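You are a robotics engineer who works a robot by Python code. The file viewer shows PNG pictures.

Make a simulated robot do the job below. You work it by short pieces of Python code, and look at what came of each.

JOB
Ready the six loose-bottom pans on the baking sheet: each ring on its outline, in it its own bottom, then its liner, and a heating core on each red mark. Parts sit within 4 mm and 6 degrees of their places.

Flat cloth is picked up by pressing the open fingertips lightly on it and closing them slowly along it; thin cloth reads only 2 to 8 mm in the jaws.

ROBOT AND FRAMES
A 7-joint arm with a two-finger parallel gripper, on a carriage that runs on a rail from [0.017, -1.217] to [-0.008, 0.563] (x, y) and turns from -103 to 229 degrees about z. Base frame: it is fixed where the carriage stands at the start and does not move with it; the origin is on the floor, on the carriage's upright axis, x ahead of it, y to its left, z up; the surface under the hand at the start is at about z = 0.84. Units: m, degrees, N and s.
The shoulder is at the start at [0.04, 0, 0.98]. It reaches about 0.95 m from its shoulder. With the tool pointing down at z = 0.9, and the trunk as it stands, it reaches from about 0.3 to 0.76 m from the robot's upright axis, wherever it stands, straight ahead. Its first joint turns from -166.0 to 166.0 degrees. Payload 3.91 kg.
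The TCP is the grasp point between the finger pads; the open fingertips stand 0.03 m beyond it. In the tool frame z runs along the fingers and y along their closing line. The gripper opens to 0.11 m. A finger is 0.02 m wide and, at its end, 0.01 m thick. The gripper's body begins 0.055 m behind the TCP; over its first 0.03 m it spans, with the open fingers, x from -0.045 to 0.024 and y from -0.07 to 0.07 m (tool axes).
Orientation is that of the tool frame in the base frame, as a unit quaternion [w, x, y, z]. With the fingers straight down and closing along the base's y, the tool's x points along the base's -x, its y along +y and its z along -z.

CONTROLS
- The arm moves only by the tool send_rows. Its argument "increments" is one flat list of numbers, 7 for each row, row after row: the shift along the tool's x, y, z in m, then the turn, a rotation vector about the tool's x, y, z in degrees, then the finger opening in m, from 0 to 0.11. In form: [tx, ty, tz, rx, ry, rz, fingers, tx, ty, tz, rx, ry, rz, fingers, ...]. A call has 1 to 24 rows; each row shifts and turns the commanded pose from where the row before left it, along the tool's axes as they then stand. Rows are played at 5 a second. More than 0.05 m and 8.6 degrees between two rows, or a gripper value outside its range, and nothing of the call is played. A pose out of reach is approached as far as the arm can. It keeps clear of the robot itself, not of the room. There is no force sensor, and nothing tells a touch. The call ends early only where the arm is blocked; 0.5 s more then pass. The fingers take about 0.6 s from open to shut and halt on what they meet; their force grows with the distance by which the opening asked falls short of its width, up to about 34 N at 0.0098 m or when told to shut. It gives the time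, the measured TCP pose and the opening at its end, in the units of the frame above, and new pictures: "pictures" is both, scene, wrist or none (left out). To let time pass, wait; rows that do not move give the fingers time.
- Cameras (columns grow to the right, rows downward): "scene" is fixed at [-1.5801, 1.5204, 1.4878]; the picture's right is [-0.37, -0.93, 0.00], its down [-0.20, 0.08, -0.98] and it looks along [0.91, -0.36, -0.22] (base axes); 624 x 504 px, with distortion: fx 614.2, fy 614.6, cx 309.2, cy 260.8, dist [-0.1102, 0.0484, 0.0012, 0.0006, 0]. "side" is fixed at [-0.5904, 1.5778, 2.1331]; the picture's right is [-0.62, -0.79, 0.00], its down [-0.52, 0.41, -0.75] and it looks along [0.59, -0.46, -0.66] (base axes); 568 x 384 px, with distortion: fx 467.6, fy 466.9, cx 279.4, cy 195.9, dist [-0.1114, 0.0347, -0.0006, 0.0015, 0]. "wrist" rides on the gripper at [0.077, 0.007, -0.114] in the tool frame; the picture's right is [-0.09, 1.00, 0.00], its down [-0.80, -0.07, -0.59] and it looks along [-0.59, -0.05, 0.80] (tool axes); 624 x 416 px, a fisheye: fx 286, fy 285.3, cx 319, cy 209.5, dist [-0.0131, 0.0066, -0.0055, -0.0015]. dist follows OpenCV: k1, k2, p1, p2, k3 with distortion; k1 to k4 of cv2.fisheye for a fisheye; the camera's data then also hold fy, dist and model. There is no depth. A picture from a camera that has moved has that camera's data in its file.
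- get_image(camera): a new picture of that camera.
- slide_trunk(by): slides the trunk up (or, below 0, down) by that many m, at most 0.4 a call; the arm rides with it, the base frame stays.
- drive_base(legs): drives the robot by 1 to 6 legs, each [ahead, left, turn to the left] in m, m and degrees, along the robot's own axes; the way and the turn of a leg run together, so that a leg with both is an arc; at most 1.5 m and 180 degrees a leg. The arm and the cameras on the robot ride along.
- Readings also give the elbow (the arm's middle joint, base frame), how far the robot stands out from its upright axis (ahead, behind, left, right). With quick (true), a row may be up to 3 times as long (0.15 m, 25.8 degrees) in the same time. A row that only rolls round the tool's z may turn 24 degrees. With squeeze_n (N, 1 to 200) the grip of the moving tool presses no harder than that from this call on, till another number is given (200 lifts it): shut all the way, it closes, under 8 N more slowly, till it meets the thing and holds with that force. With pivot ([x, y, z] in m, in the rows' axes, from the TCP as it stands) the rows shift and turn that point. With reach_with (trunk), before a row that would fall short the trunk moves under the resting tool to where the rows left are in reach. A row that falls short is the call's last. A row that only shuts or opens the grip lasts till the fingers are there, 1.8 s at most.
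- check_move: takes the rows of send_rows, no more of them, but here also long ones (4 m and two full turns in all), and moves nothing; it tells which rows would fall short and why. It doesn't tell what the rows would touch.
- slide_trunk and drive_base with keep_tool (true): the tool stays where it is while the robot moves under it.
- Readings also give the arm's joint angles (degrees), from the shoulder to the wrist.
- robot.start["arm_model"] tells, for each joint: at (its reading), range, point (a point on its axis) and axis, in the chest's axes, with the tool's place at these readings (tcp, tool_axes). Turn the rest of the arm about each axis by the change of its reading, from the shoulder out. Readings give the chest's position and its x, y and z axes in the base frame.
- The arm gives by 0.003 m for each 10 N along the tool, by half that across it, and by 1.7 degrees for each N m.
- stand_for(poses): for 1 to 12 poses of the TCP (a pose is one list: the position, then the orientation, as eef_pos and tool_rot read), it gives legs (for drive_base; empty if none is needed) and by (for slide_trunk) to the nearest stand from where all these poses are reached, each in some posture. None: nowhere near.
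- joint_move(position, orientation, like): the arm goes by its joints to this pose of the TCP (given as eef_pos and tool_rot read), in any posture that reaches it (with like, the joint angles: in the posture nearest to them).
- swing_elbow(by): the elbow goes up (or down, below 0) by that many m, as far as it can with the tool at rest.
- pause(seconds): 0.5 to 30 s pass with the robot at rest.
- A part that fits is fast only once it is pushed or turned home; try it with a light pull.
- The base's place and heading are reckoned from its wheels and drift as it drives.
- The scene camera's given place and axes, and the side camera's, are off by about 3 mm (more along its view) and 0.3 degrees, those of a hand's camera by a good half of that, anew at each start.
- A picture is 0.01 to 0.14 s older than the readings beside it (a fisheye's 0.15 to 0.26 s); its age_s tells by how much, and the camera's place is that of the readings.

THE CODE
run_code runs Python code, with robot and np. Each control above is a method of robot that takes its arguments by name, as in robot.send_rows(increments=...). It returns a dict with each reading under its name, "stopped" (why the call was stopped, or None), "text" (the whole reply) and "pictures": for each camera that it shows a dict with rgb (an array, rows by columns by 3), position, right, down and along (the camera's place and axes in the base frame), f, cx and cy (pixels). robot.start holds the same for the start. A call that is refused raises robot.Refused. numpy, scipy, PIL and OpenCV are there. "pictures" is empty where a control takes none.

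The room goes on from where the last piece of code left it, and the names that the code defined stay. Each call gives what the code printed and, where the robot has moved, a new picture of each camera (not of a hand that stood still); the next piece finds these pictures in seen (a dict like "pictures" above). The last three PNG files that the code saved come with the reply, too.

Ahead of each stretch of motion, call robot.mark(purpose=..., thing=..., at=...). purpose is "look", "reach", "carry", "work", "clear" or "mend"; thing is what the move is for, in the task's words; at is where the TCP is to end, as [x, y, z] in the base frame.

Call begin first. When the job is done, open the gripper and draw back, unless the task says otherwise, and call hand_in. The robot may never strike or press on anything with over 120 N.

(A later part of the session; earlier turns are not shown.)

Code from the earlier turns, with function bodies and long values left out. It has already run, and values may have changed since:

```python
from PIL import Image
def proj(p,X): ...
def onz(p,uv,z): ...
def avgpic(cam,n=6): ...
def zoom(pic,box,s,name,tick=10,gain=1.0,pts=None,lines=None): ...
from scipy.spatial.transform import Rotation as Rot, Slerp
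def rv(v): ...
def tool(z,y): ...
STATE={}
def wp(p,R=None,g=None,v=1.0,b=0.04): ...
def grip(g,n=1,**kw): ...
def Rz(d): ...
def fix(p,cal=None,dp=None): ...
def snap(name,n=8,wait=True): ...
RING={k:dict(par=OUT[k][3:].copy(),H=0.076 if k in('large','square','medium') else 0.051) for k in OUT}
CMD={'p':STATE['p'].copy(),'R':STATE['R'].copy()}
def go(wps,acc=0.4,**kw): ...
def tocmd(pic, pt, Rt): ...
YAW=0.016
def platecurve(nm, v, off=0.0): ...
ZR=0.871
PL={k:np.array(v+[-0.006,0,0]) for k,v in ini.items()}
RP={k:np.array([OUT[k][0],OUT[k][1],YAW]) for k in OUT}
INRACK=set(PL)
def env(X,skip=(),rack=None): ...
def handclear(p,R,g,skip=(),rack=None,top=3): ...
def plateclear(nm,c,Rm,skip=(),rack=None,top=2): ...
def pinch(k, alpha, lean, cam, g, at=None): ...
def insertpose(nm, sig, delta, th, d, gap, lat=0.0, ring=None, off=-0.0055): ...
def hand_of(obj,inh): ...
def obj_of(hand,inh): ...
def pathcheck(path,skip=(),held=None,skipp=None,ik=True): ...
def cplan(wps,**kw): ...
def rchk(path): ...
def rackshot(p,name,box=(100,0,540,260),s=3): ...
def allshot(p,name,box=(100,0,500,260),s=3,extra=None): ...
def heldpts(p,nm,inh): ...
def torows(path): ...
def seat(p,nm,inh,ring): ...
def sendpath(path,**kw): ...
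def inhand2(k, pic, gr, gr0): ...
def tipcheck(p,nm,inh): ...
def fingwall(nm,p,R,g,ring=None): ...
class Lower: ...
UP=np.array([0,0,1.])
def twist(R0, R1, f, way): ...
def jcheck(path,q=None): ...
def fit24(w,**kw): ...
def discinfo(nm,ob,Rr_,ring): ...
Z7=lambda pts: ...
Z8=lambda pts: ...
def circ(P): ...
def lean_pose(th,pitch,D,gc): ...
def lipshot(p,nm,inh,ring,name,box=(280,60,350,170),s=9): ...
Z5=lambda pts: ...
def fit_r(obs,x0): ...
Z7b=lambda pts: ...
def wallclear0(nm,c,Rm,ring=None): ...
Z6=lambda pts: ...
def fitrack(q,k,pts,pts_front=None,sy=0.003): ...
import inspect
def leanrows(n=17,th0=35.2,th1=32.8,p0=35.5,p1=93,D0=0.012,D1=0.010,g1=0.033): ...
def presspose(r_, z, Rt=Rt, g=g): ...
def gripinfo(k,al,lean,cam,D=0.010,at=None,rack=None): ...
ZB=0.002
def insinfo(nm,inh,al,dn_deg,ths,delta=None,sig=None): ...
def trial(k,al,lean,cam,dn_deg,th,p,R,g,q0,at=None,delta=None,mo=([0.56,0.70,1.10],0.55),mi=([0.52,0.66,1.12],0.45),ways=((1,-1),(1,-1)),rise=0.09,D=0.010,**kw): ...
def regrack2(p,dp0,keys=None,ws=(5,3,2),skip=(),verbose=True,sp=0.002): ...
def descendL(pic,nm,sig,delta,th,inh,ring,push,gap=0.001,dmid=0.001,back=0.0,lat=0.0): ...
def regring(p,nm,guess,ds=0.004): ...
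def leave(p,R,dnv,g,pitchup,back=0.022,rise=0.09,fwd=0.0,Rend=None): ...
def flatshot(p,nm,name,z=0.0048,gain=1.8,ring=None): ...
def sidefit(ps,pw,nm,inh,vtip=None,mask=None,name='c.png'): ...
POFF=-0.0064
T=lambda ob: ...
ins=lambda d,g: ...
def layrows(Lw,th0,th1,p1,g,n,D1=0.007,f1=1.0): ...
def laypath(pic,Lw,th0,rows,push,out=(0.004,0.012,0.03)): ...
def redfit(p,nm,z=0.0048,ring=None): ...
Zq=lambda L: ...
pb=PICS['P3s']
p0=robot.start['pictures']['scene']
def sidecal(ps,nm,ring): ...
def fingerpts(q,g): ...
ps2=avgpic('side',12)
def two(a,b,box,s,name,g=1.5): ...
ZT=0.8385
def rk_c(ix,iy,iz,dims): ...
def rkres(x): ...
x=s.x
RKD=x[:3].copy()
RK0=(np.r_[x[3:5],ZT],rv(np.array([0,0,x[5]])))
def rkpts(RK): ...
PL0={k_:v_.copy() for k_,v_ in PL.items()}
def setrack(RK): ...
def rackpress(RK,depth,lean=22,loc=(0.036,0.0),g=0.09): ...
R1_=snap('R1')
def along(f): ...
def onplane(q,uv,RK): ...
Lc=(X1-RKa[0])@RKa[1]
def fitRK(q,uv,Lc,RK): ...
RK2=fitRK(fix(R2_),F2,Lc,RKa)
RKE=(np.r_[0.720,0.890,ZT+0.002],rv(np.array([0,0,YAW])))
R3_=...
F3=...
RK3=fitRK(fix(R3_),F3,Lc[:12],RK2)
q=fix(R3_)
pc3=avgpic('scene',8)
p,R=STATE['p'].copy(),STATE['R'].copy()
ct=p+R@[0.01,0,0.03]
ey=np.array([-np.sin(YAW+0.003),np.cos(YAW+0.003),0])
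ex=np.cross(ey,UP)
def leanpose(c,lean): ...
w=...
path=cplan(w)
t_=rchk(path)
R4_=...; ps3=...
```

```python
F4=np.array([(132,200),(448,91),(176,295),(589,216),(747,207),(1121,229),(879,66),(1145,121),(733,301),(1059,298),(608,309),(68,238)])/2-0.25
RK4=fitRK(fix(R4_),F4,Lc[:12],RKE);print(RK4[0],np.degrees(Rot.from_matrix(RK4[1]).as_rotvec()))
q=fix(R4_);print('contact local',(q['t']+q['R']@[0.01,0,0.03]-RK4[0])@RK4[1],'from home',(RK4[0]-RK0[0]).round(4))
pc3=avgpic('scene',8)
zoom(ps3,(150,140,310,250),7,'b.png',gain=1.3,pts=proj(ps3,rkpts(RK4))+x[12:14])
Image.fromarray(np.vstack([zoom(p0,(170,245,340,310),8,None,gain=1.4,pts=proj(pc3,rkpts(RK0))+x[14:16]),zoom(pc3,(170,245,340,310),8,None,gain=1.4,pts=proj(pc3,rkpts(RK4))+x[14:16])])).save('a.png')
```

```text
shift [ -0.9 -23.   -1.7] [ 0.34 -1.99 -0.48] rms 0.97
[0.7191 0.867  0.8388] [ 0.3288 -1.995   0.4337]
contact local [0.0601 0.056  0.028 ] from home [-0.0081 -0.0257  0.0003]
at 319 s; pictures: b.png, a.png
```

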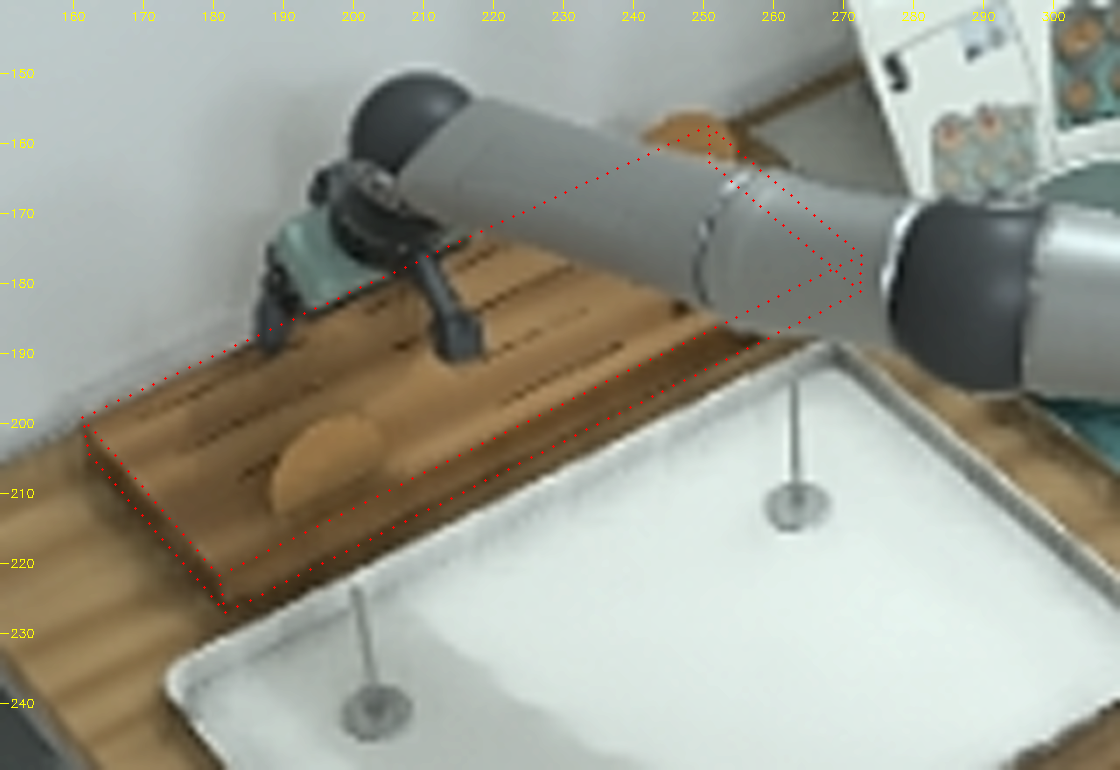

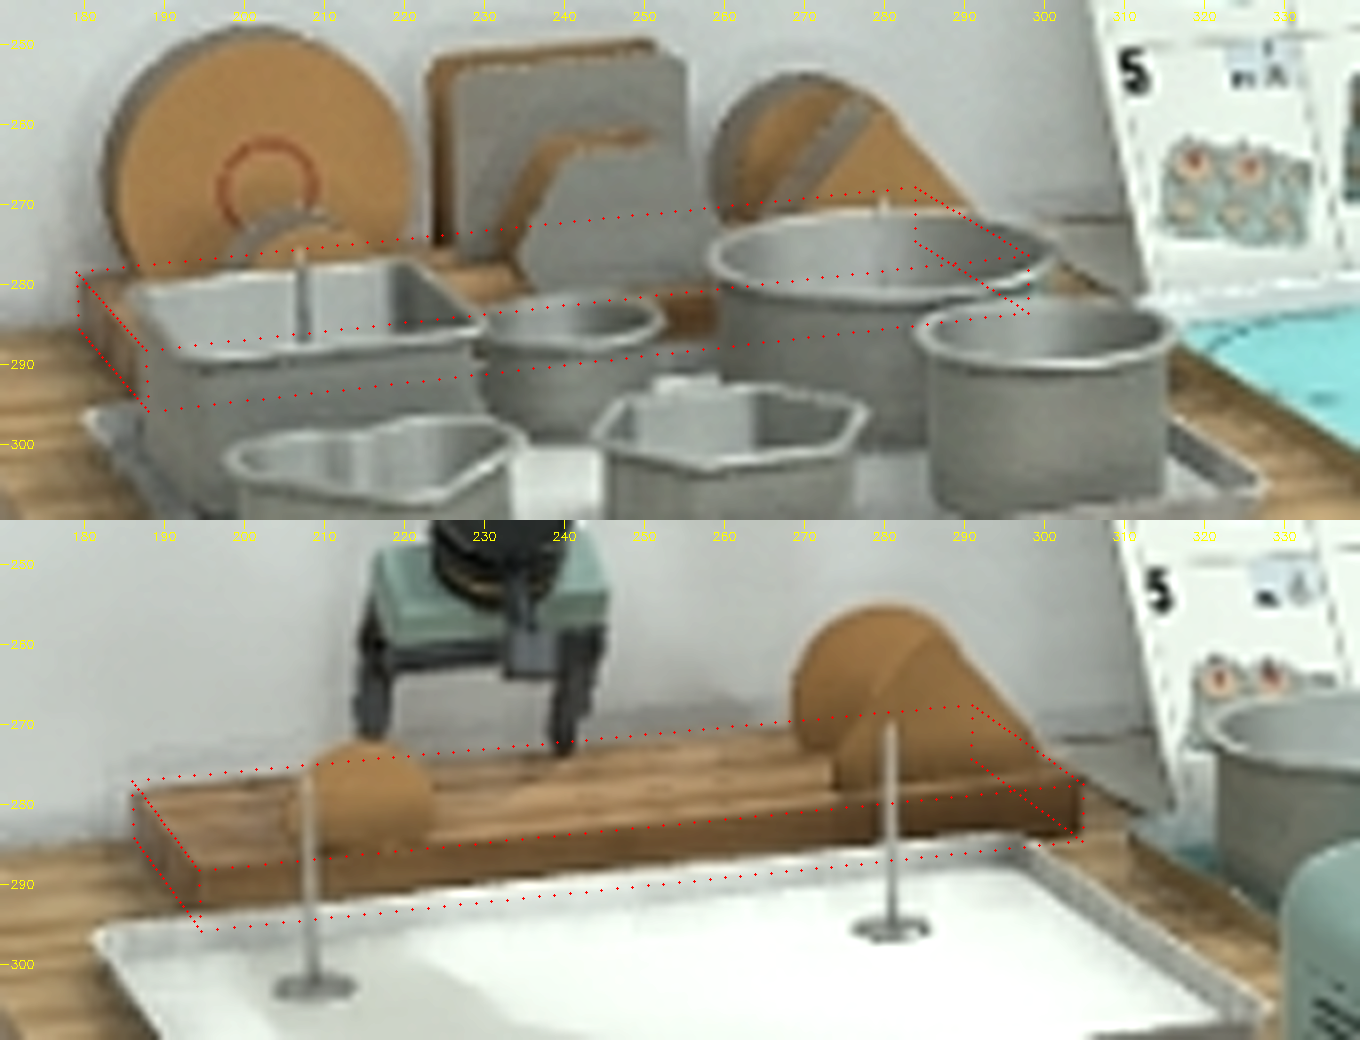

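```python
exec(inspect.getsource(env).replace("[0.643,0.665,0.8],[0.81,1.125,0.872]","[0.635,0.638,0.8],[0.803,1.096,0.872]"))
for k_ in INRACK: PL[k_]=PL0[k_].copy();PL[k_][:2]+=[-0.0075,-0.0257]
PL[('heart','L')][0]+=0.003
CMD['p']=STATE['p']+(STATE['cp']-STATE['p'])*1.0
for a in [(('small','L'),30,0,1),(('small','L'),30,0,-1),(('small','L'),20,0,1),(('medium','L'),0,0,-1),(('medium','L'),5,0,-1),(('medium','L'),-5,0,-1)]: gripinfo(*a)
gripinfo(('heart','L'),-30,0,-1,at=[-0.0674,-0.0059]);gripinfo(('heart','L'),-15,0,-1,at=[-0.0674,-0.0059])
for cam in (1,-1):
    print('CAM',cam);trial(('small','L'),30,0,cam,35,48,CMD['p'],CMD['R'],0.09,STATE['q'],rise=0.06,mo=([0.69,0.96,1.02],0.6),mi=([0.55,0.62,1.12],0.55))
```

```text
small 30 0 1 tcp [0.655 0.978 0.93 ] reach 0.702 [(26.9, 'rack', 'finger'), (39.6, 'tray', 'finger')] inh [0.     0.     0.0573]
small 30 0 -1 tcp [0.655 0.978 0.93 ] reach 0.702 [(26.9, 'rack', 'finger'), (39.6, 'tray', 'finger')] inh [-0.     -0.      0.0573]
small 20 0 1 tcp [0.655 0.987 0.934] reach 0.720 [(30.5, 'rack', 'finger'), (43.1, 'tray', 'finger')] inh [-0.      0.      0.0573]
medium 0 0 -1 tcp [0.741 0.717 0.964] reach 0.728 [(45.8, 'card', 'body'), (47.6, 'wall', 'body')] inh [0.     0.     0.0701]
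medium 5 0 -1 tcp [0.741 0.711 0.964] reach 0.724 [(30.9, 'card', 'body'), (47.4, 'wall', 'body')] inh [ 0.     -0.      0.0701]
medium -5 0 -1 tcp [0.741 0.723 0.964] reach 0.733 [(47.8, 'wall', 'body'), (56.4, ('heart', 'L'), 'finger')] inh [-0.     -0.      0.0701]
heart -30 0 -1 tcp [0.664 0.729 0.96 ] reach 0.688 [(54.6, ('medium', 'L'), 'finger'), (56.6, 'rack', 'finger')] inh [0.0286 0.     0.0813]
heart -15 0 -1 tcp [0.664 0.724 0.962] reach 0.670 [(55.4, ('medium', 'L'), 'finger'), (58.0, 'rack', 'finger')] inh [ 0.0117 -0.      0.0866]
CAM 1
out way 1 90
rows 16 max reach 0.729 min 0.677 hand [('rack', 8.9, 0, 'finger'), ('tray', 39.6, 15, 'finger'), ('table', 41.9, 0, 'finger'), ('wall', 42.6, 1, 'finger')]
   q end [-39.  72. -32.  50.  67.  64. -93.] margins [116.  30.  81.  33.  95.  49.  79.] max step 14.0 err 0.0002 arm (125, 'corea') elbow end [0.33 0.78 1.23]
  in way 1 226
rows 34 max reach 0.728 min 0.425 hand [('ring medium', 24.7, 33, 'body'), ('rack', 42.8, 0, 'finger'), ('table', 46.6, 33, 'finger'), ('sheet', 50.4, 33, 'finger')] plate [('rack', -13.0, 0), ('table', 5.2, 33), ('ring square', 24.0, 31), ('tray', 28.0, 0)]
   q end [  93.  118.  108.   95.  -90.   76. -172.] margins [70.  0. 28. 25. 74. 18.  0.] max step 19.0 err 0.6101 arm (77, 'ring medium') elbow end [0.05 0.22 0.97]
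  in way -1 -134
rows 24 max reach 0.702 min 0.490 hand [('ring medium', 24.7, 23, 'body'), ('rack', 43.2, 0, 'finger'), ('table', 46.6, 23, 'finger'), ('sheet', 50.4, 23, 'finger')] plate [('rack', -12.6, 0), ('table', 5.2, 23), ('ring square', 24.0, 21), ('tray', 28.0, 0)]
   q end [ 18.  64. -47.  94.  93.  80. -51.] margins [122.  48.  90.  38.  71.  33.  80.] max step 10.0 err 0.0002 arm (104, 'ring medium') elbow end [0.36 0.43 1.28]
CAM -1
out way -1 -90
rows 18 max reach 0.774 min 0.699 hand [('rack', 9.4, 0, 'finger'), ('tray', 39.6, 17, 'finger'), ('table', 42.4, 0, 'finger'), ('wall', 45.3, 1, 'finger')]
   q end [-42.  74. -42.  50.  76.  68.  85.] margins [119.  30.  77.   4.  88.  22.  78.] max step 24.0 err 0.0325 arm (107, 'wall') elbow end [0.32 0.8  1.22]
  in way 1 226
rows 34 max reach 0.728 min 0.425 hand [('ring medium', 5.4, 33, 'body'), ('rack', 42.8, 0, 'finger'), ('table', 46.6, 33, 'finger'), ('sheet', 50.4, 33, 'finger')] plate [('rack', -13.0, 0), ('table', 5.2, 33), ('ring square', 24.0, 31), ('tray', 28.0, 0)]
   q end [  85.   68.   54.   94.  -12.   33. -172.] margins [78. 45. 86. 25. 88. 15.  0.] max step 29.0 err 0.0002 arm (104, 'ring medium') elbow end [0.09 0.21 1.26]
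  in way -1 -134
rows 24 max reach 0.702 min 0.490 hand [('ring medium', 5.4, 23, 'body'), ('rack', 43.2, 0, 'finger'), ('table', 46.6, 23, 'finger'), ('sheet', 50.4, 23, 'finger')] plate [('rack', -12.6, 0), ('table', 5.2, 23), ('ring square', 24.0, 21), ('tray', 28.0, 0)]
   q end [ 15.  67. -52.  94.  96.  84. 129.] margins [117.  45.  81.  38.  68.  28.  37.] max step 10.0 err 0.0002 arm (104, 'ring medium') elbow end [0.37 0.44 1.27]
at 319 s; pictures: none, as the robot has not moved
```

```python
k=('small','L');aS=30;gr=pinch(k,aS,0,1,0.009);gr0=gr
p,R=CMD['p'].copy(),CMD['R'].copy();hv=np.array([0,-0.008,0.022])
w=[wp(p+[-0.004,0,0.022],R,0.09,v=0.4,b=0.008),wp(p+[-0.04,0.005,0.075],twist(R,gr[1],0.2,1)[0],0.06,b=0.04),wp(gr[0]+[0.005,-0.022,0.06],twist(R,gr[1],0.9,1)[0],0.02,b=0.03),wp(gr[0]+hv,gr[1],0.018,v=0.6)]
path=fit24(w);pathcheck(path);jcheck(path,STATE['q']);t_=rchk(path);print(t_)
if 'every row is in reach' in t_:
    robot.mark(purpose='reach',thing='small liner',at=list(gr[0]))
    r=sendpath(path)
    S1=snap('S1');S1['dp']=np.array([-0.002,0,-0.003,0,0,0]);rackshot(S1,'a.png')
```

```text
rows 14 max reach 0.729 min 0.668 hand [('rack', 8.4, 0, 'finger'), (('small', 'L'), 15.9, 13, 'finger'), ('table', 41.4, 0, 'finger'), ('wall', 48.0, 0, 'finger')]
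   q end [-38.  69. -32.  52.  66.  65. -93.] margins [114.  31.  81.  35.  94.  50.  79.] max step 15.0 err 0.0002 arm (127, 'corea') elbow end [0.33 0.78 1.25]
every row is in reach
rows 14 t 322.4 p [0.6544 0.9696 0.9512] err mm [-1.1 -0.1 -1.8] deg [0.16 0.03 0.07] open 0.0182 q [-38.7, 68.7, -32.5, 53.0, 66.5, 64.6, -93.7]
at 323 s; pictures: scene, wrist, side, a.png
```

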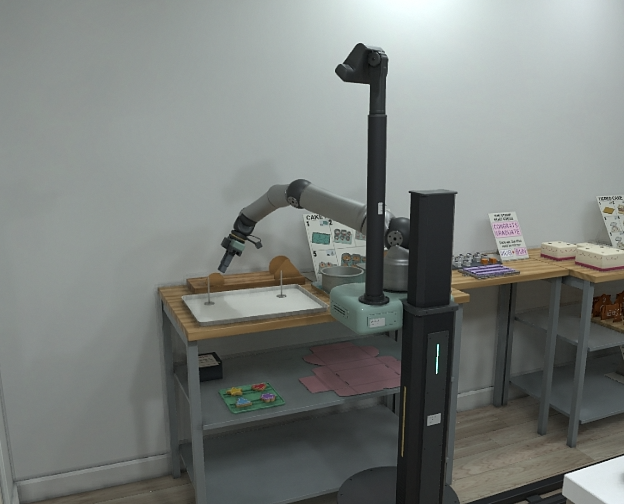

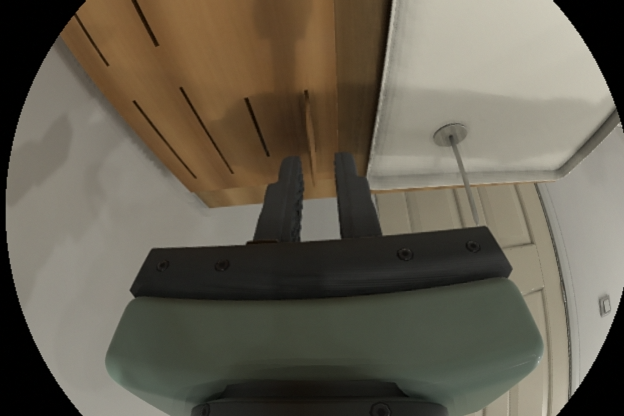

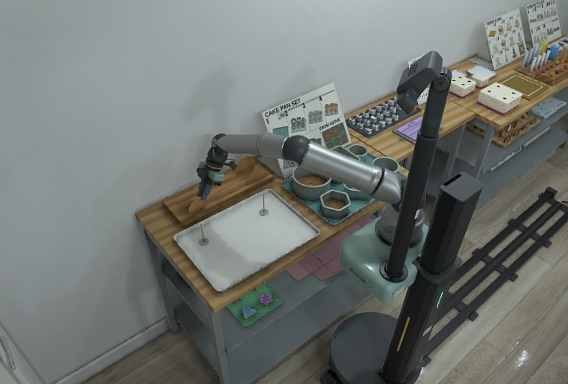

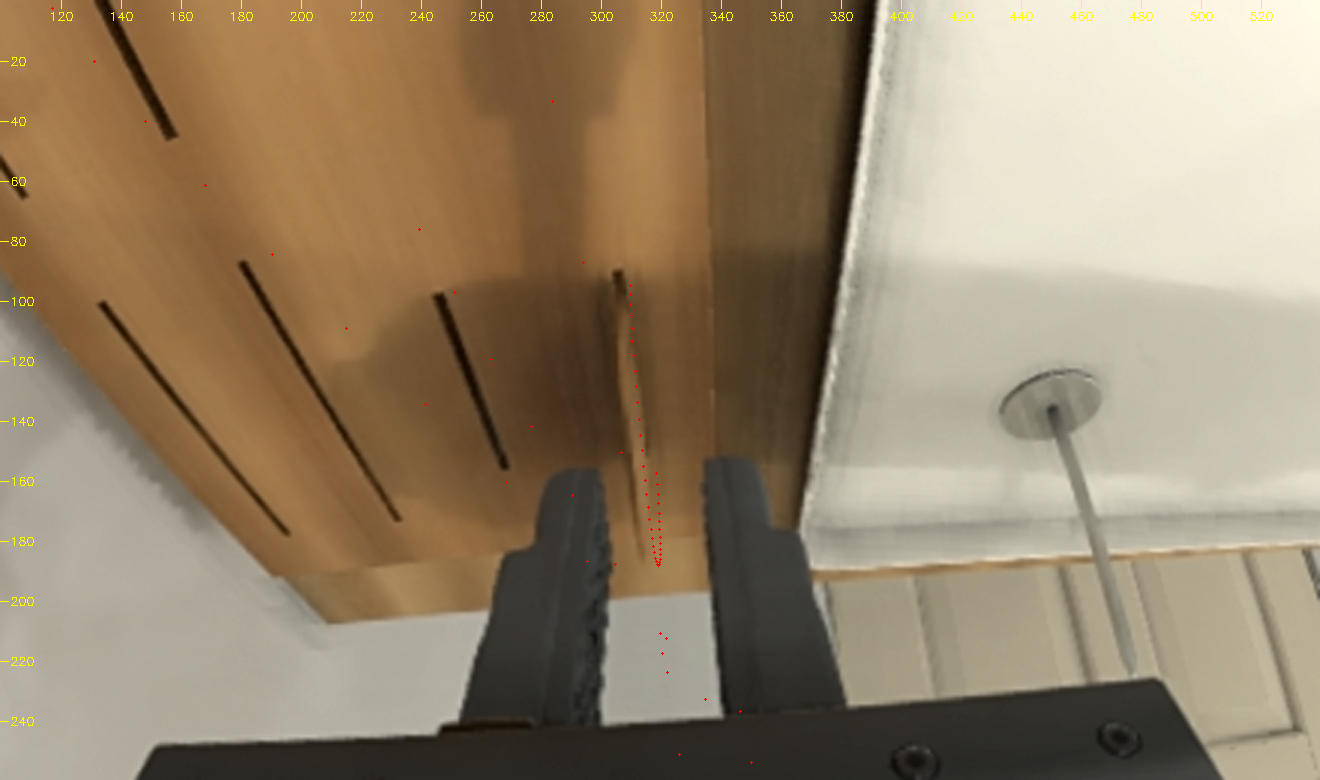

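```python
FS=Zq([(172,137),(243,262),(399,520),(438,293),(505,470),(102,302),(289,534),(25,197)]);idx=[3,4,5,6,7,8,9,10]
RKf=(np.r_[0.7191,0.867,ZT+0.001],rv(np.array([0,0,0.0076])))
RK5=fitRK(fix(S1),FS,Lc[idx],RKf);print(RK5[0],np.degrees(Rot.from_matrix(RK5[1]).as_rotvec()))
q=fix(S1);sl=onplane(q,Zq([(618,270)]),RK5)[0];print('small L slot end',sl,(sl-RK5[0])@RK5[1],'small B centre',RK5[0]+RK5[1]@Lc[6:8].mean(0),PL[k][:3])
PL[k][0]=sl[0]-0.016*0.035;X=platecurve('small',PL[k])[0];pts=proj(q,X[X[:,2]>ZR-0.003])
Image.fromarray(np.hstack([zoom(S1,(290,80,345,205),7,None,gain=1.6,pts=pts),zoom(S1,(290,80,345,205),7,None,gain=1.6)])).save('a.png')
gr=pinch(k,aS,0,1,0.009);print(tocmd(S1,*gr)[0]-CMD['p'])
```

```text
shift [-2.6 -0.4  0.7] [-0.39 -2.77 -0.53] rms 0.48
[0.7165 0.8666 0.8402] [-0.3969 -2.7708 -0.0937]
small L slot end [0.6575 0.9732 0.8664] [-0.0578  0.1063  0.0298] small B centre [0.6967 1.0074 0.868 ] [0.6546 1.0069 0.8804]
[ 0.0045  0.0082 -0.0167]
at 323 s; pictures: a.png
```

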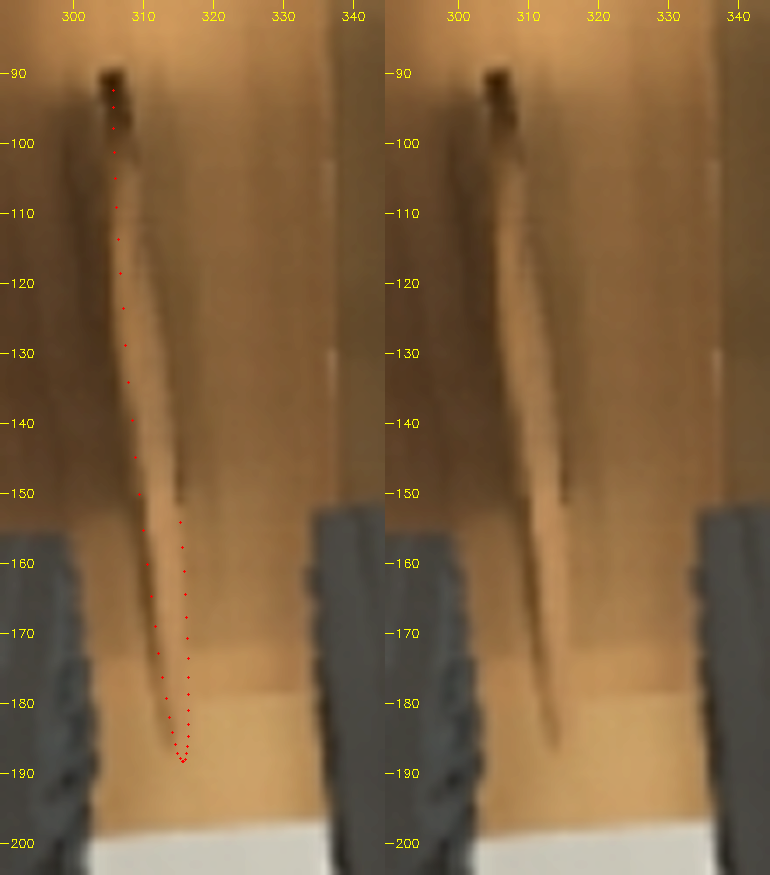

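```python
gr=(gr[0],Rz(-0.5)@gr[1]);pc,Rc=tocmd(S1,*gr);pc=pc+[-0.0012,0,-0.0005]
r=go([wp(pc,Rc,0.018,v=0.35)]);grip(0.0,squeeze_n=12)
S2=snap('S2',wait=False);S2['dp']=S1['dp'].copy();rackshot(S2,'a.png',box=(100,0,500,260))
inh=inhand2(k,S2,gr,gr0=pinch(k,aS,0,1,0.009));print(inh[0],tipcheck(S2,'small',inh))
```

```text
rows 2 t 323.6 p [0.6587 0.9777 0.9326] err mm [ 0.2 -0.2 -2.8] deg [ 0.09 -0.06 -0.14] open 0.0182 q [-38.4, 71.3, -31.9, 50.1, 66.6, 63.6, -92.2]
grip 0.0 -> 0.0006 t 324.8 p [0.6591 0.9777 0.9327] None
grip offset mm [-0.   1.3 -1.8] spin -0.13
[ 0.0003 -0.      0.0561] [313.2952  94.3683]
at 325 s; pictures: scene, wrist, side, a.png
```

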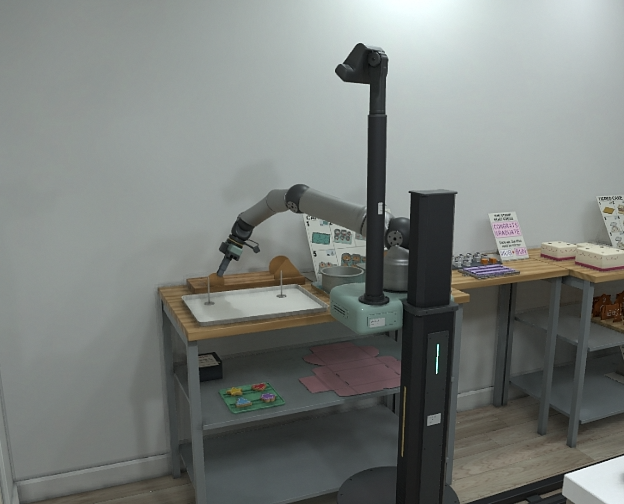

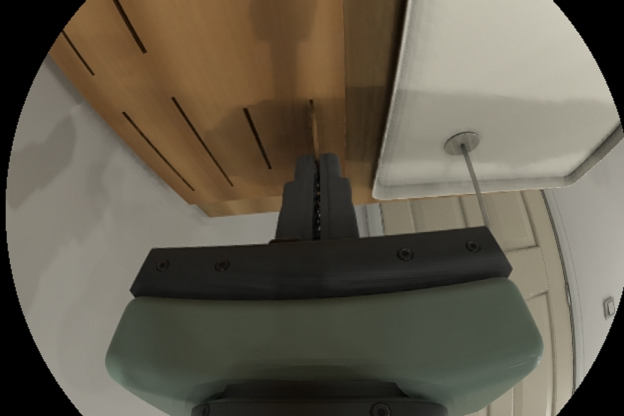

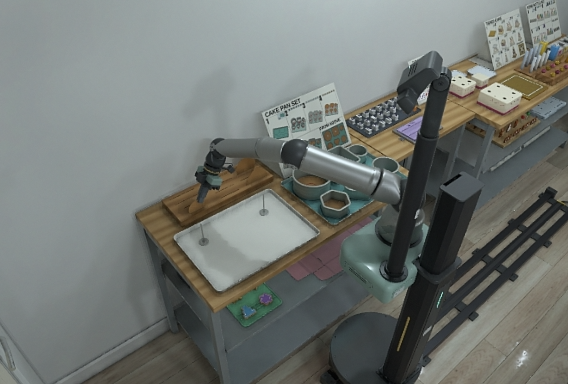

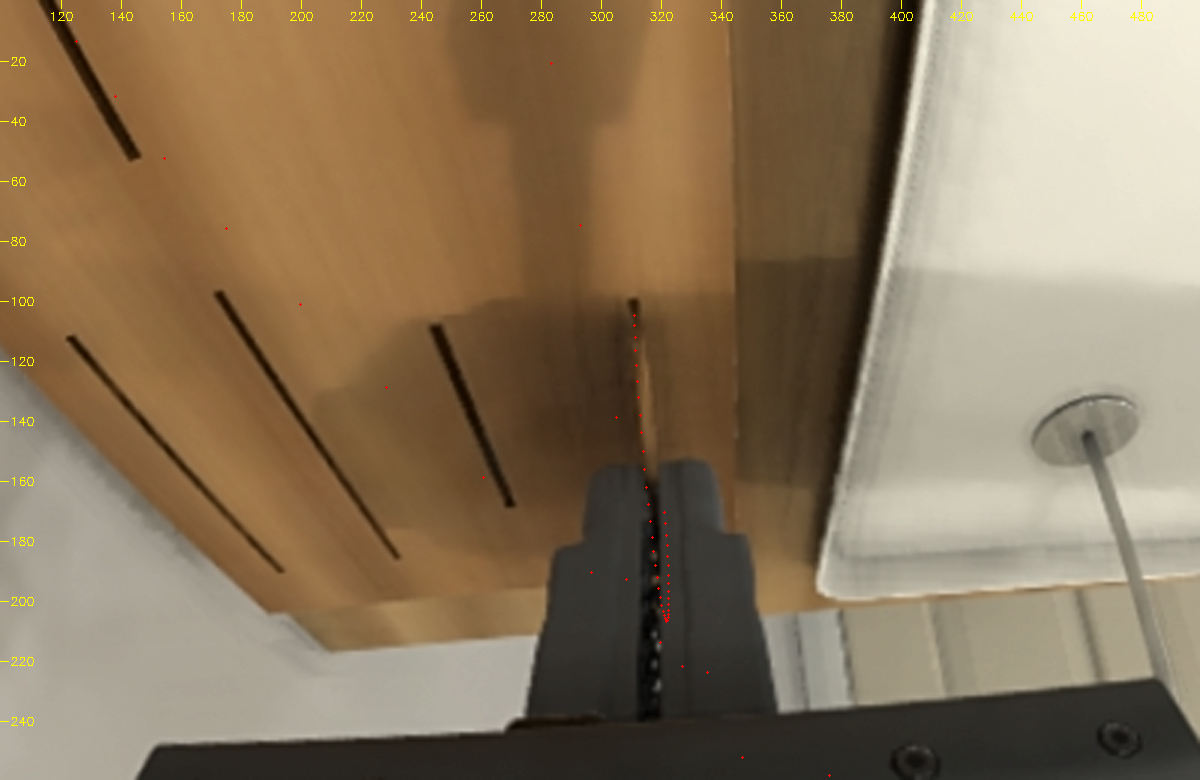

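```python
nm='small';delta=-aS;sig=33+aS;th=48;INRACK.discard(k)
hi=hand_of(insertpose(nm,sig,delta,th,0.002,ZB,off=POFF),inh);hov=RING[nm]['H']+0.004
robot.mark(purpose='carry',thing='small liner',at=list(hi[0]))
r=go([wp(CMD['p']+[0,0,0.045],CMD['R'],0.0,v=0.3)])
S3=snap('S3',wait=False);S3['dp']=S1['dp'].copy();pts=np.vstack([proj(fix(S3),RK5[0]+Lc[idx]@RK5[1].T),proj(fix(S3),heldpts(S3,nm,inh))])
zoom(S3,(100,0,500,260),3,'a.png',tick=20,gain=1.3,pts=pts)
```

```text
rows 4 t 326.2 p [0.6581 0.9783 0.9792] err mm [-0.5  0.5 -0.5] deg [ 0.07 -0.04 -0.1 ] open 0.0006 q [-39.1, 67.9, -34.1, 49.9, 65.8, 67.1, -89.8]
at 326 s; pictures: scene, wrist, side, a.png
```

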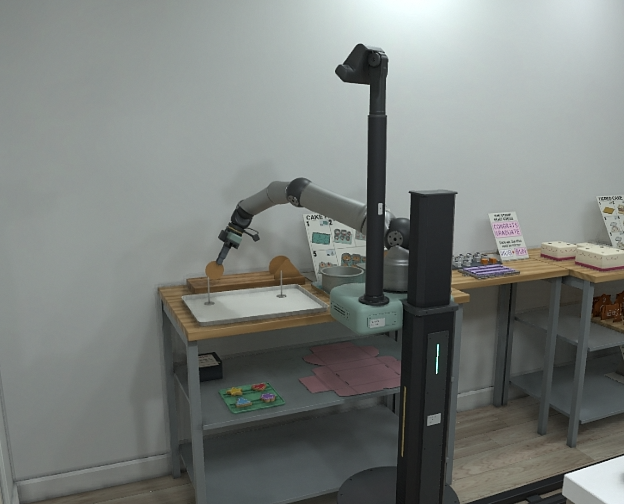

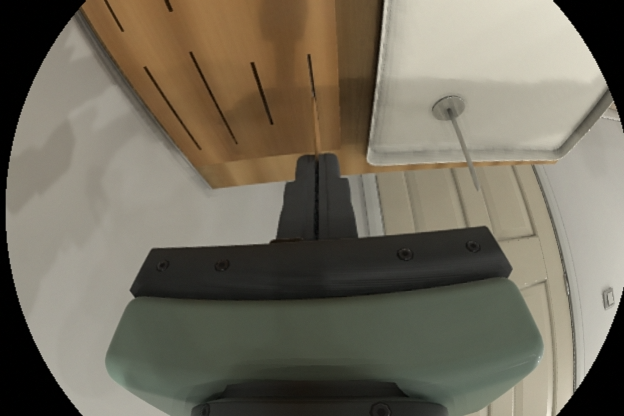

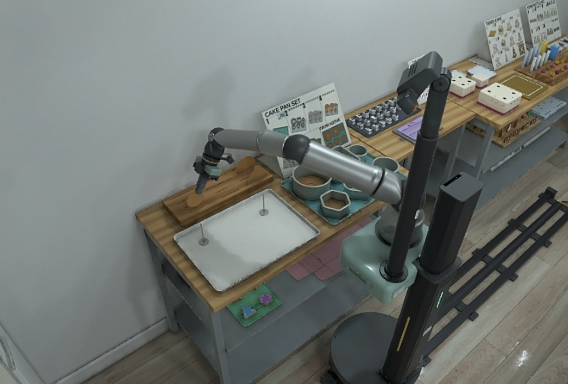

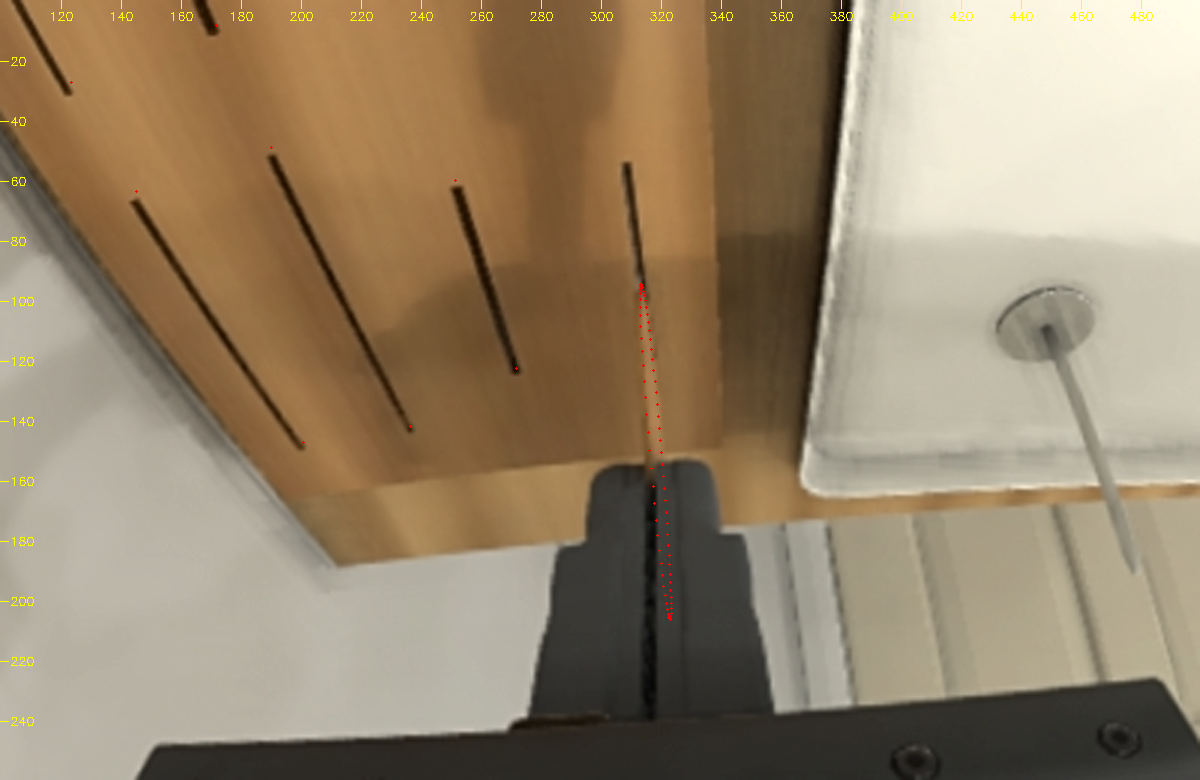

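```python
p,R=CMD['p'].copy(),CMD['R'].copy()
w=[wp(p+[-0.02,-0.05,0.085],twist(R,hi[1],0.1,-1)[0],0.0,b=0.06),wp([0.53,0.60,1.10],twist(R,hi[1],0.6,-1)[0],0.0,b=0.1),wp(hi[0]+[0,0.01,0.125],hi[1],0.0,b=0.04),wp(hi[0]+[0,0,hov],hi[1],0.0,v=0.7)]
path=fit24(w);pathcheck(path,held=(nm,inh));jcheck(path,STATE['q']);t_=rchk(path);print(t_)
cl=[plateclear(nm,*obj_of((w_['p'],w_['R']),inh),top=1)[0] for w_ in path];print(cl)
if 'every row is in reach' in t_ and min(c[0] for c in cl[1:-1])>14:
    robot.mark(purpose='carry',thing='small liner',at=list(hi[0]))
    r=sendpath(path)
    S4=snap('S4');o=regring(S4,nm,RP[nm]);print('tip',tipcheck(S4,nm,inh),'open',STATE['open']);seat(S4,nm,inh,o[nm])
    allshot(S4,'a.png',extra=heldpts(S4,nm,inh),box=(150,0,500,260))
    pts=proj(fix(S4),heldpts(S4,nm,inh));Image.fromarray(np.hstack([zoom(S4,(295,75,335,165),9,None,gain=1.5,pts=pts),zoom(S4,(295,75,335,165),9,None,gain=1.5)])).save('b.png')
```

```text
rows 22 max reach 0.702 min 0.471 hand [('ring small', 47.8, 21, 'finger'), ('ring medium', 57.8, 21, 'body'), ('ring square', 64.8, 21, 'finger'), ('rack', 90.0, 0, 'finger')] plate [('ring small', 12.5, 21), ('ring square', 23.0, 20), ('rack', 35.1, 0), ('tray', 54.0, 0)]
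   q end [ 15.  58. -51.  97.  90.  81. -47.] margins [120.  53.  88.  34.  74.  33.  83.] max step 8.0 err 0.0002 arm (134, 'wall') elbow end [0.35 0.45 1.32]
every row is in reach
[(21.5, 'rack'), (35.1, 'rack'), (64.0, 'rack'), (95.5, 'rack'), (111.2, 'rack'), (112.7, 'corea'), (90.0, 'corea'), (76.9, 'corea'), (76.7, 'corea'), (89.9, 'corea'), (106.8, 'card'), (103.4, 'ring large'), (94.0, 'ring large'), (94.3, 'ring large'), (90.9, 'ring large'), (79.5, 'ring large'), (73.2, 'ring square'), (73.1, 'ring square'), (65.3, 'ring square'), (52.3, 'ring square'), (35.1, 'ring square'), (21.1, 'ring small'), (12.5, 'ring small')]
rows 22 t 331.0 p [0.503 0.226 0.969] err mm [-0.5 -0.7  1.7] deg [ 0.1   0.15 -0.01] open 0.0006 q [15.5, 58.3, -50.5, 96.7, 90.2, 80.7, -46.4]
[(96, [-2.1, 0.3]), (96, [-2.1, 0.3]), (96, [-2.1, 0.3]), (96, [-2.1, 0.3]), (36, [-6.3, 0.0])]
cam [-2.29  0.27 -1.88 -0.11  0.12  0.01] outline pts 49 small [-2.1  0.3] yaw -0.0
tip [313.2952  94.3683] open 0.0006
tilt 48.3 d 1.0 lat -0.3 gap 56.3 wall,low (None, 13.3)
at 332 s; pictures: scene, wrist, side, a.png, b.png
```

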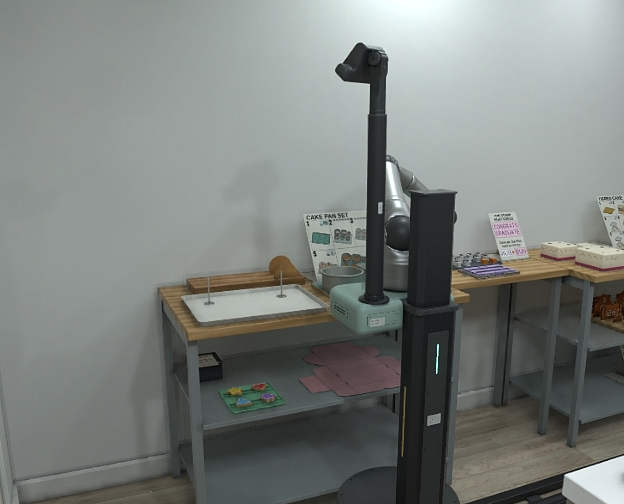

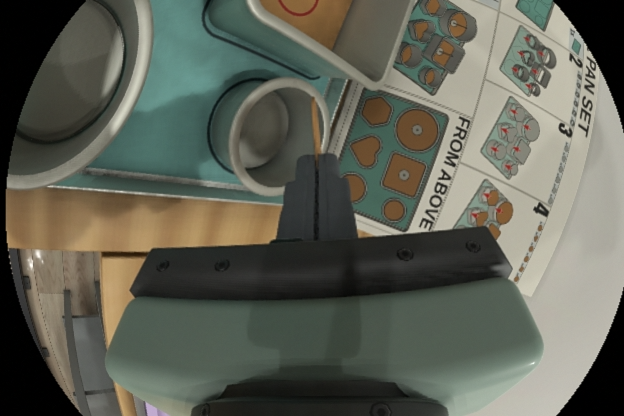

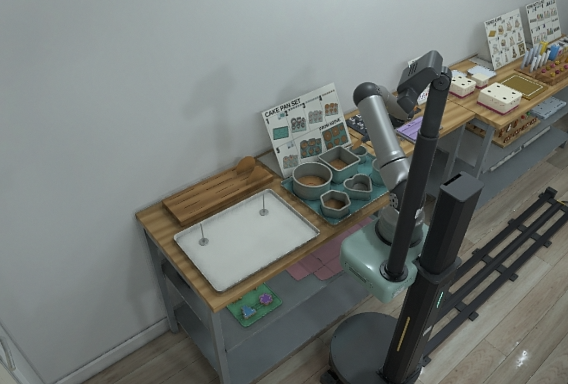

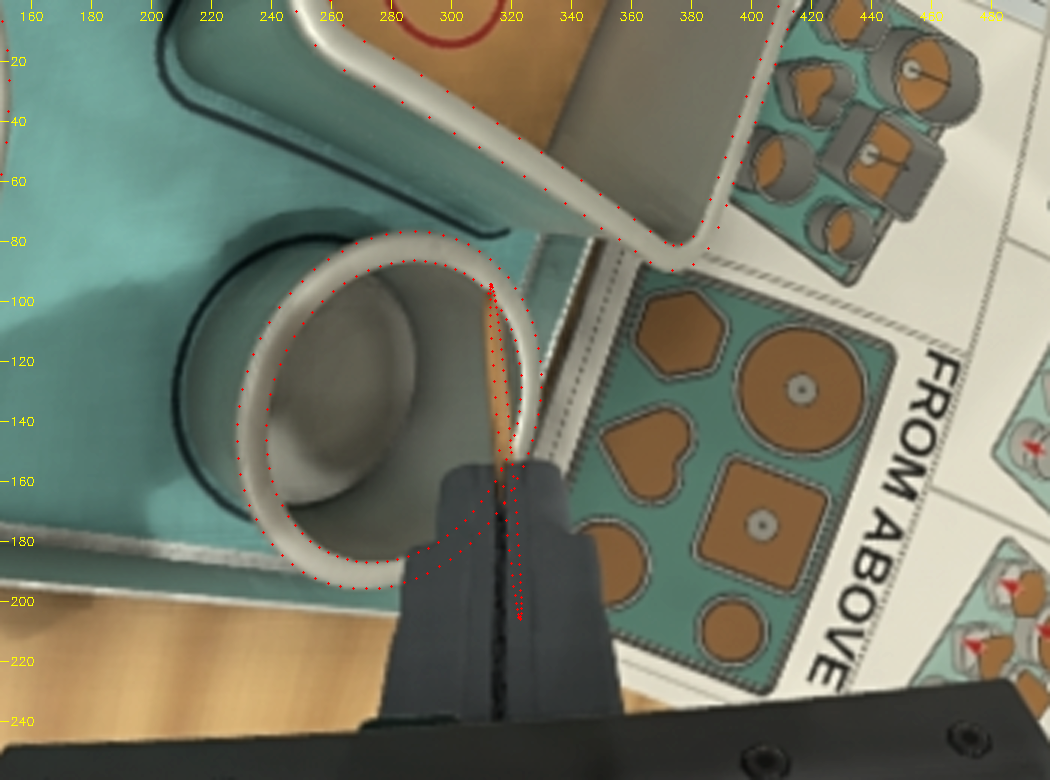

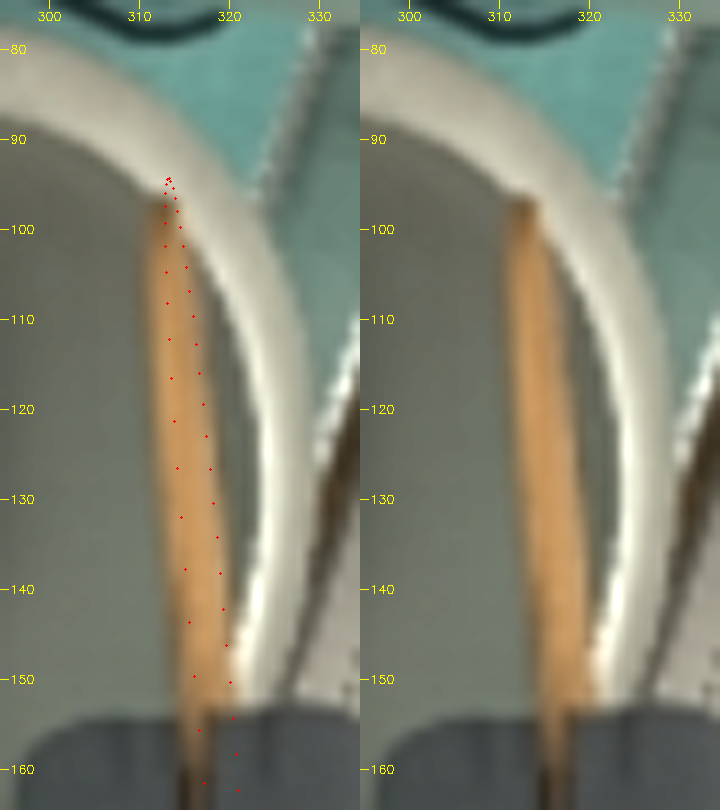

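```python
inh=(inh[0]+[-0.0008,0,0],inh[1]);ring=o[nm].copy();RP[nm]=ring.copy()
path=cplan(descendL(S4,nm,sig,delta,th,inh,ring,0.0013,lat=-0.001));pathcheck(path);jcheck(path,STATE['q'])
robot.mark(purpose='carry',thing='small liner',at=list(path[-1]['p']))
r=sendpath(path)
S5=snap('S5');o=regring(S5,nm,ring+[0.002,0,0]);seat(S5,nm,inh,o[nm]);q=fix(S5);print(fingwall(nm,q['t'],q['R'],0.007,o[nm]))
allshot(S5,'a.png',extra=heldpts(S5,nm,inh),box=(150,0,450,260))
```

```text
dmax 5.7
rows 6 max reach 0.553 min 0.547 hand [('ring small', 9.0, 4, 'finger'), ('ring medium', 21.5, 4, 'body'), ('table', 46.1, 5, 'finger'), ('ring square', 53.9, 3, 'finger')]
   q end [ 17.  64. -47.  96.  95.  79. -50.] margins [147.  54.  97.  50.  69.  35. 122.] max step 1.0 err 0.0000 arm (101, 'ring medium') elbow end [0.36 0.44 1.29]
rows 6 t 333.1 p [0.5109 0.2284 0.9159] err mm [ 2.8 -1.5  1.9] deg [-0.19  0.2  -0.21] open 0.0006 q [16.7, 63.5, -47.3, 95.5, 94.4, 78.5, -49.6]
[(66, [1.3, 0.1]), (66, [1.3, 0.1]), (66, [1.3, 0.1]), (66, [1.3, 0.1]), (28, [-3.4, -0.4])]
cam [-0.49  0.21 -2.09 -0.01  0.08 -0.07] outline pts 65 small [1.3 0.1] yaw -0.0
tilt 48.0 d 5.7 lat 0.9 gap 3.3 wall,low (0.39, 8.2)
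5.4
at 334 s; pictures: scene, wrist, side, a.png
```

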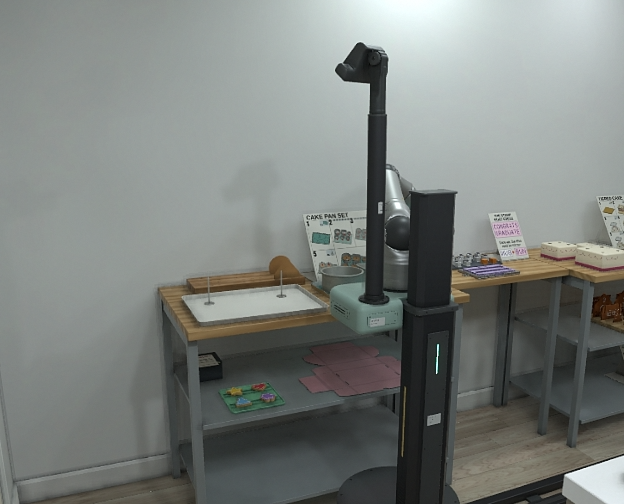

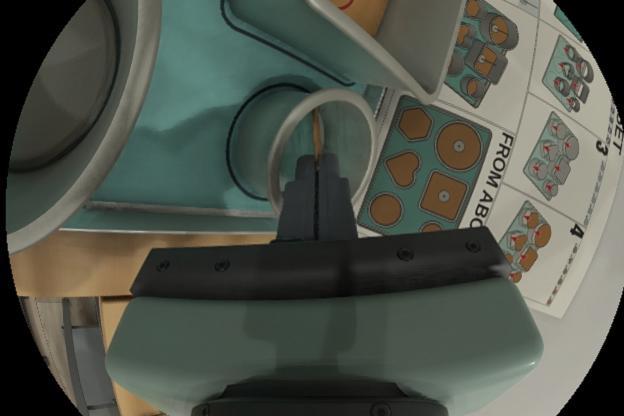

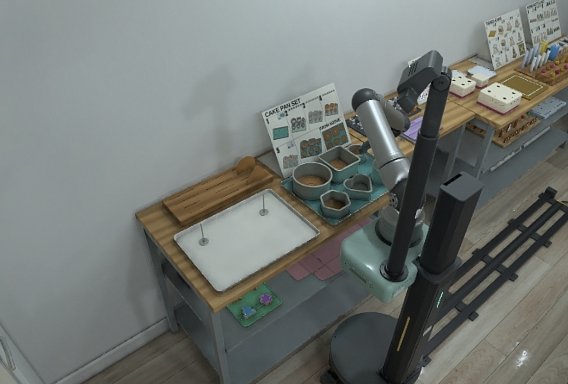

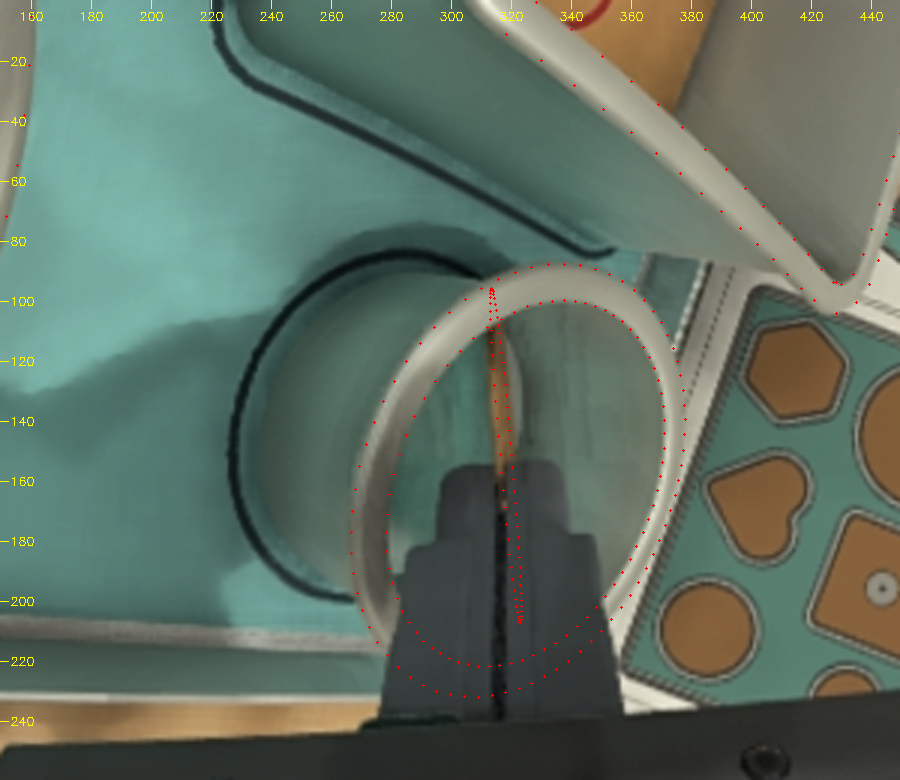

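```python
Lw=Lower(nm,sig,delta,inh,o[nm]);dn=Lw.dn
w=leave(CMD['p'],CMD['R'],dn,0.007,30,back=0.02,rise=0.08,fwd=0.005)
path=cplan(w,g0=0.007);pathcheck(path);jcheck(path,STATE['q'])
robot.mark(purpose='clear',thing='small liner',at=list(path[-1]['p']))
grip(0.007);r=sendpath(path)
S6=snap('S6');o=regring(S6,nm,o[nm]);flatshot(S6,nm,'a.png')
```

```text
rows 6 max reach 0.575 min 0.550 hand [('ring small', 4.9, 0, 'finger'), ('ring medium', 26.2, 0, 'body'), ('sheet', 51.6, 0, 'finger'), ('ring square', 61.1, 1, 'finger')]
   q end [ -1.  59. -67.  90.  69.  74. -24.] margins [148.  55.  80.  51.  72.  37. 123.] max step 7.0 err 0.0002 arm (118, 'ring medium') elbow end [0.37 0.54 1.32]
grip 0.007 -> 0.0109 t 334.6 p [0.5095 0.2288 0.9141] None
rows 6 t 336.9 p [0.5141 0.2327 1.0172] err mm [0.8 0.2 0.8] deg [-0.11  0.04  0.05] open 0.0064 q [-0.8, 59.2, -66.6, 90.4, 69.0, 74.2, -24.2]
[(107, [1.7, 0.2]), (107, [1.7, 0.2]), (107, [1.7, 0.2]), (107, [1.7, 0.2]), (107, [1.7, 0.2])]
cam [-0.36 -0.15 -0.19 -0.06  0.02 -0.07] outline pts 55 small [1.7 0.2] yaw -0.0
at 337 s; pictures: scene, wrist, side, a.png
```

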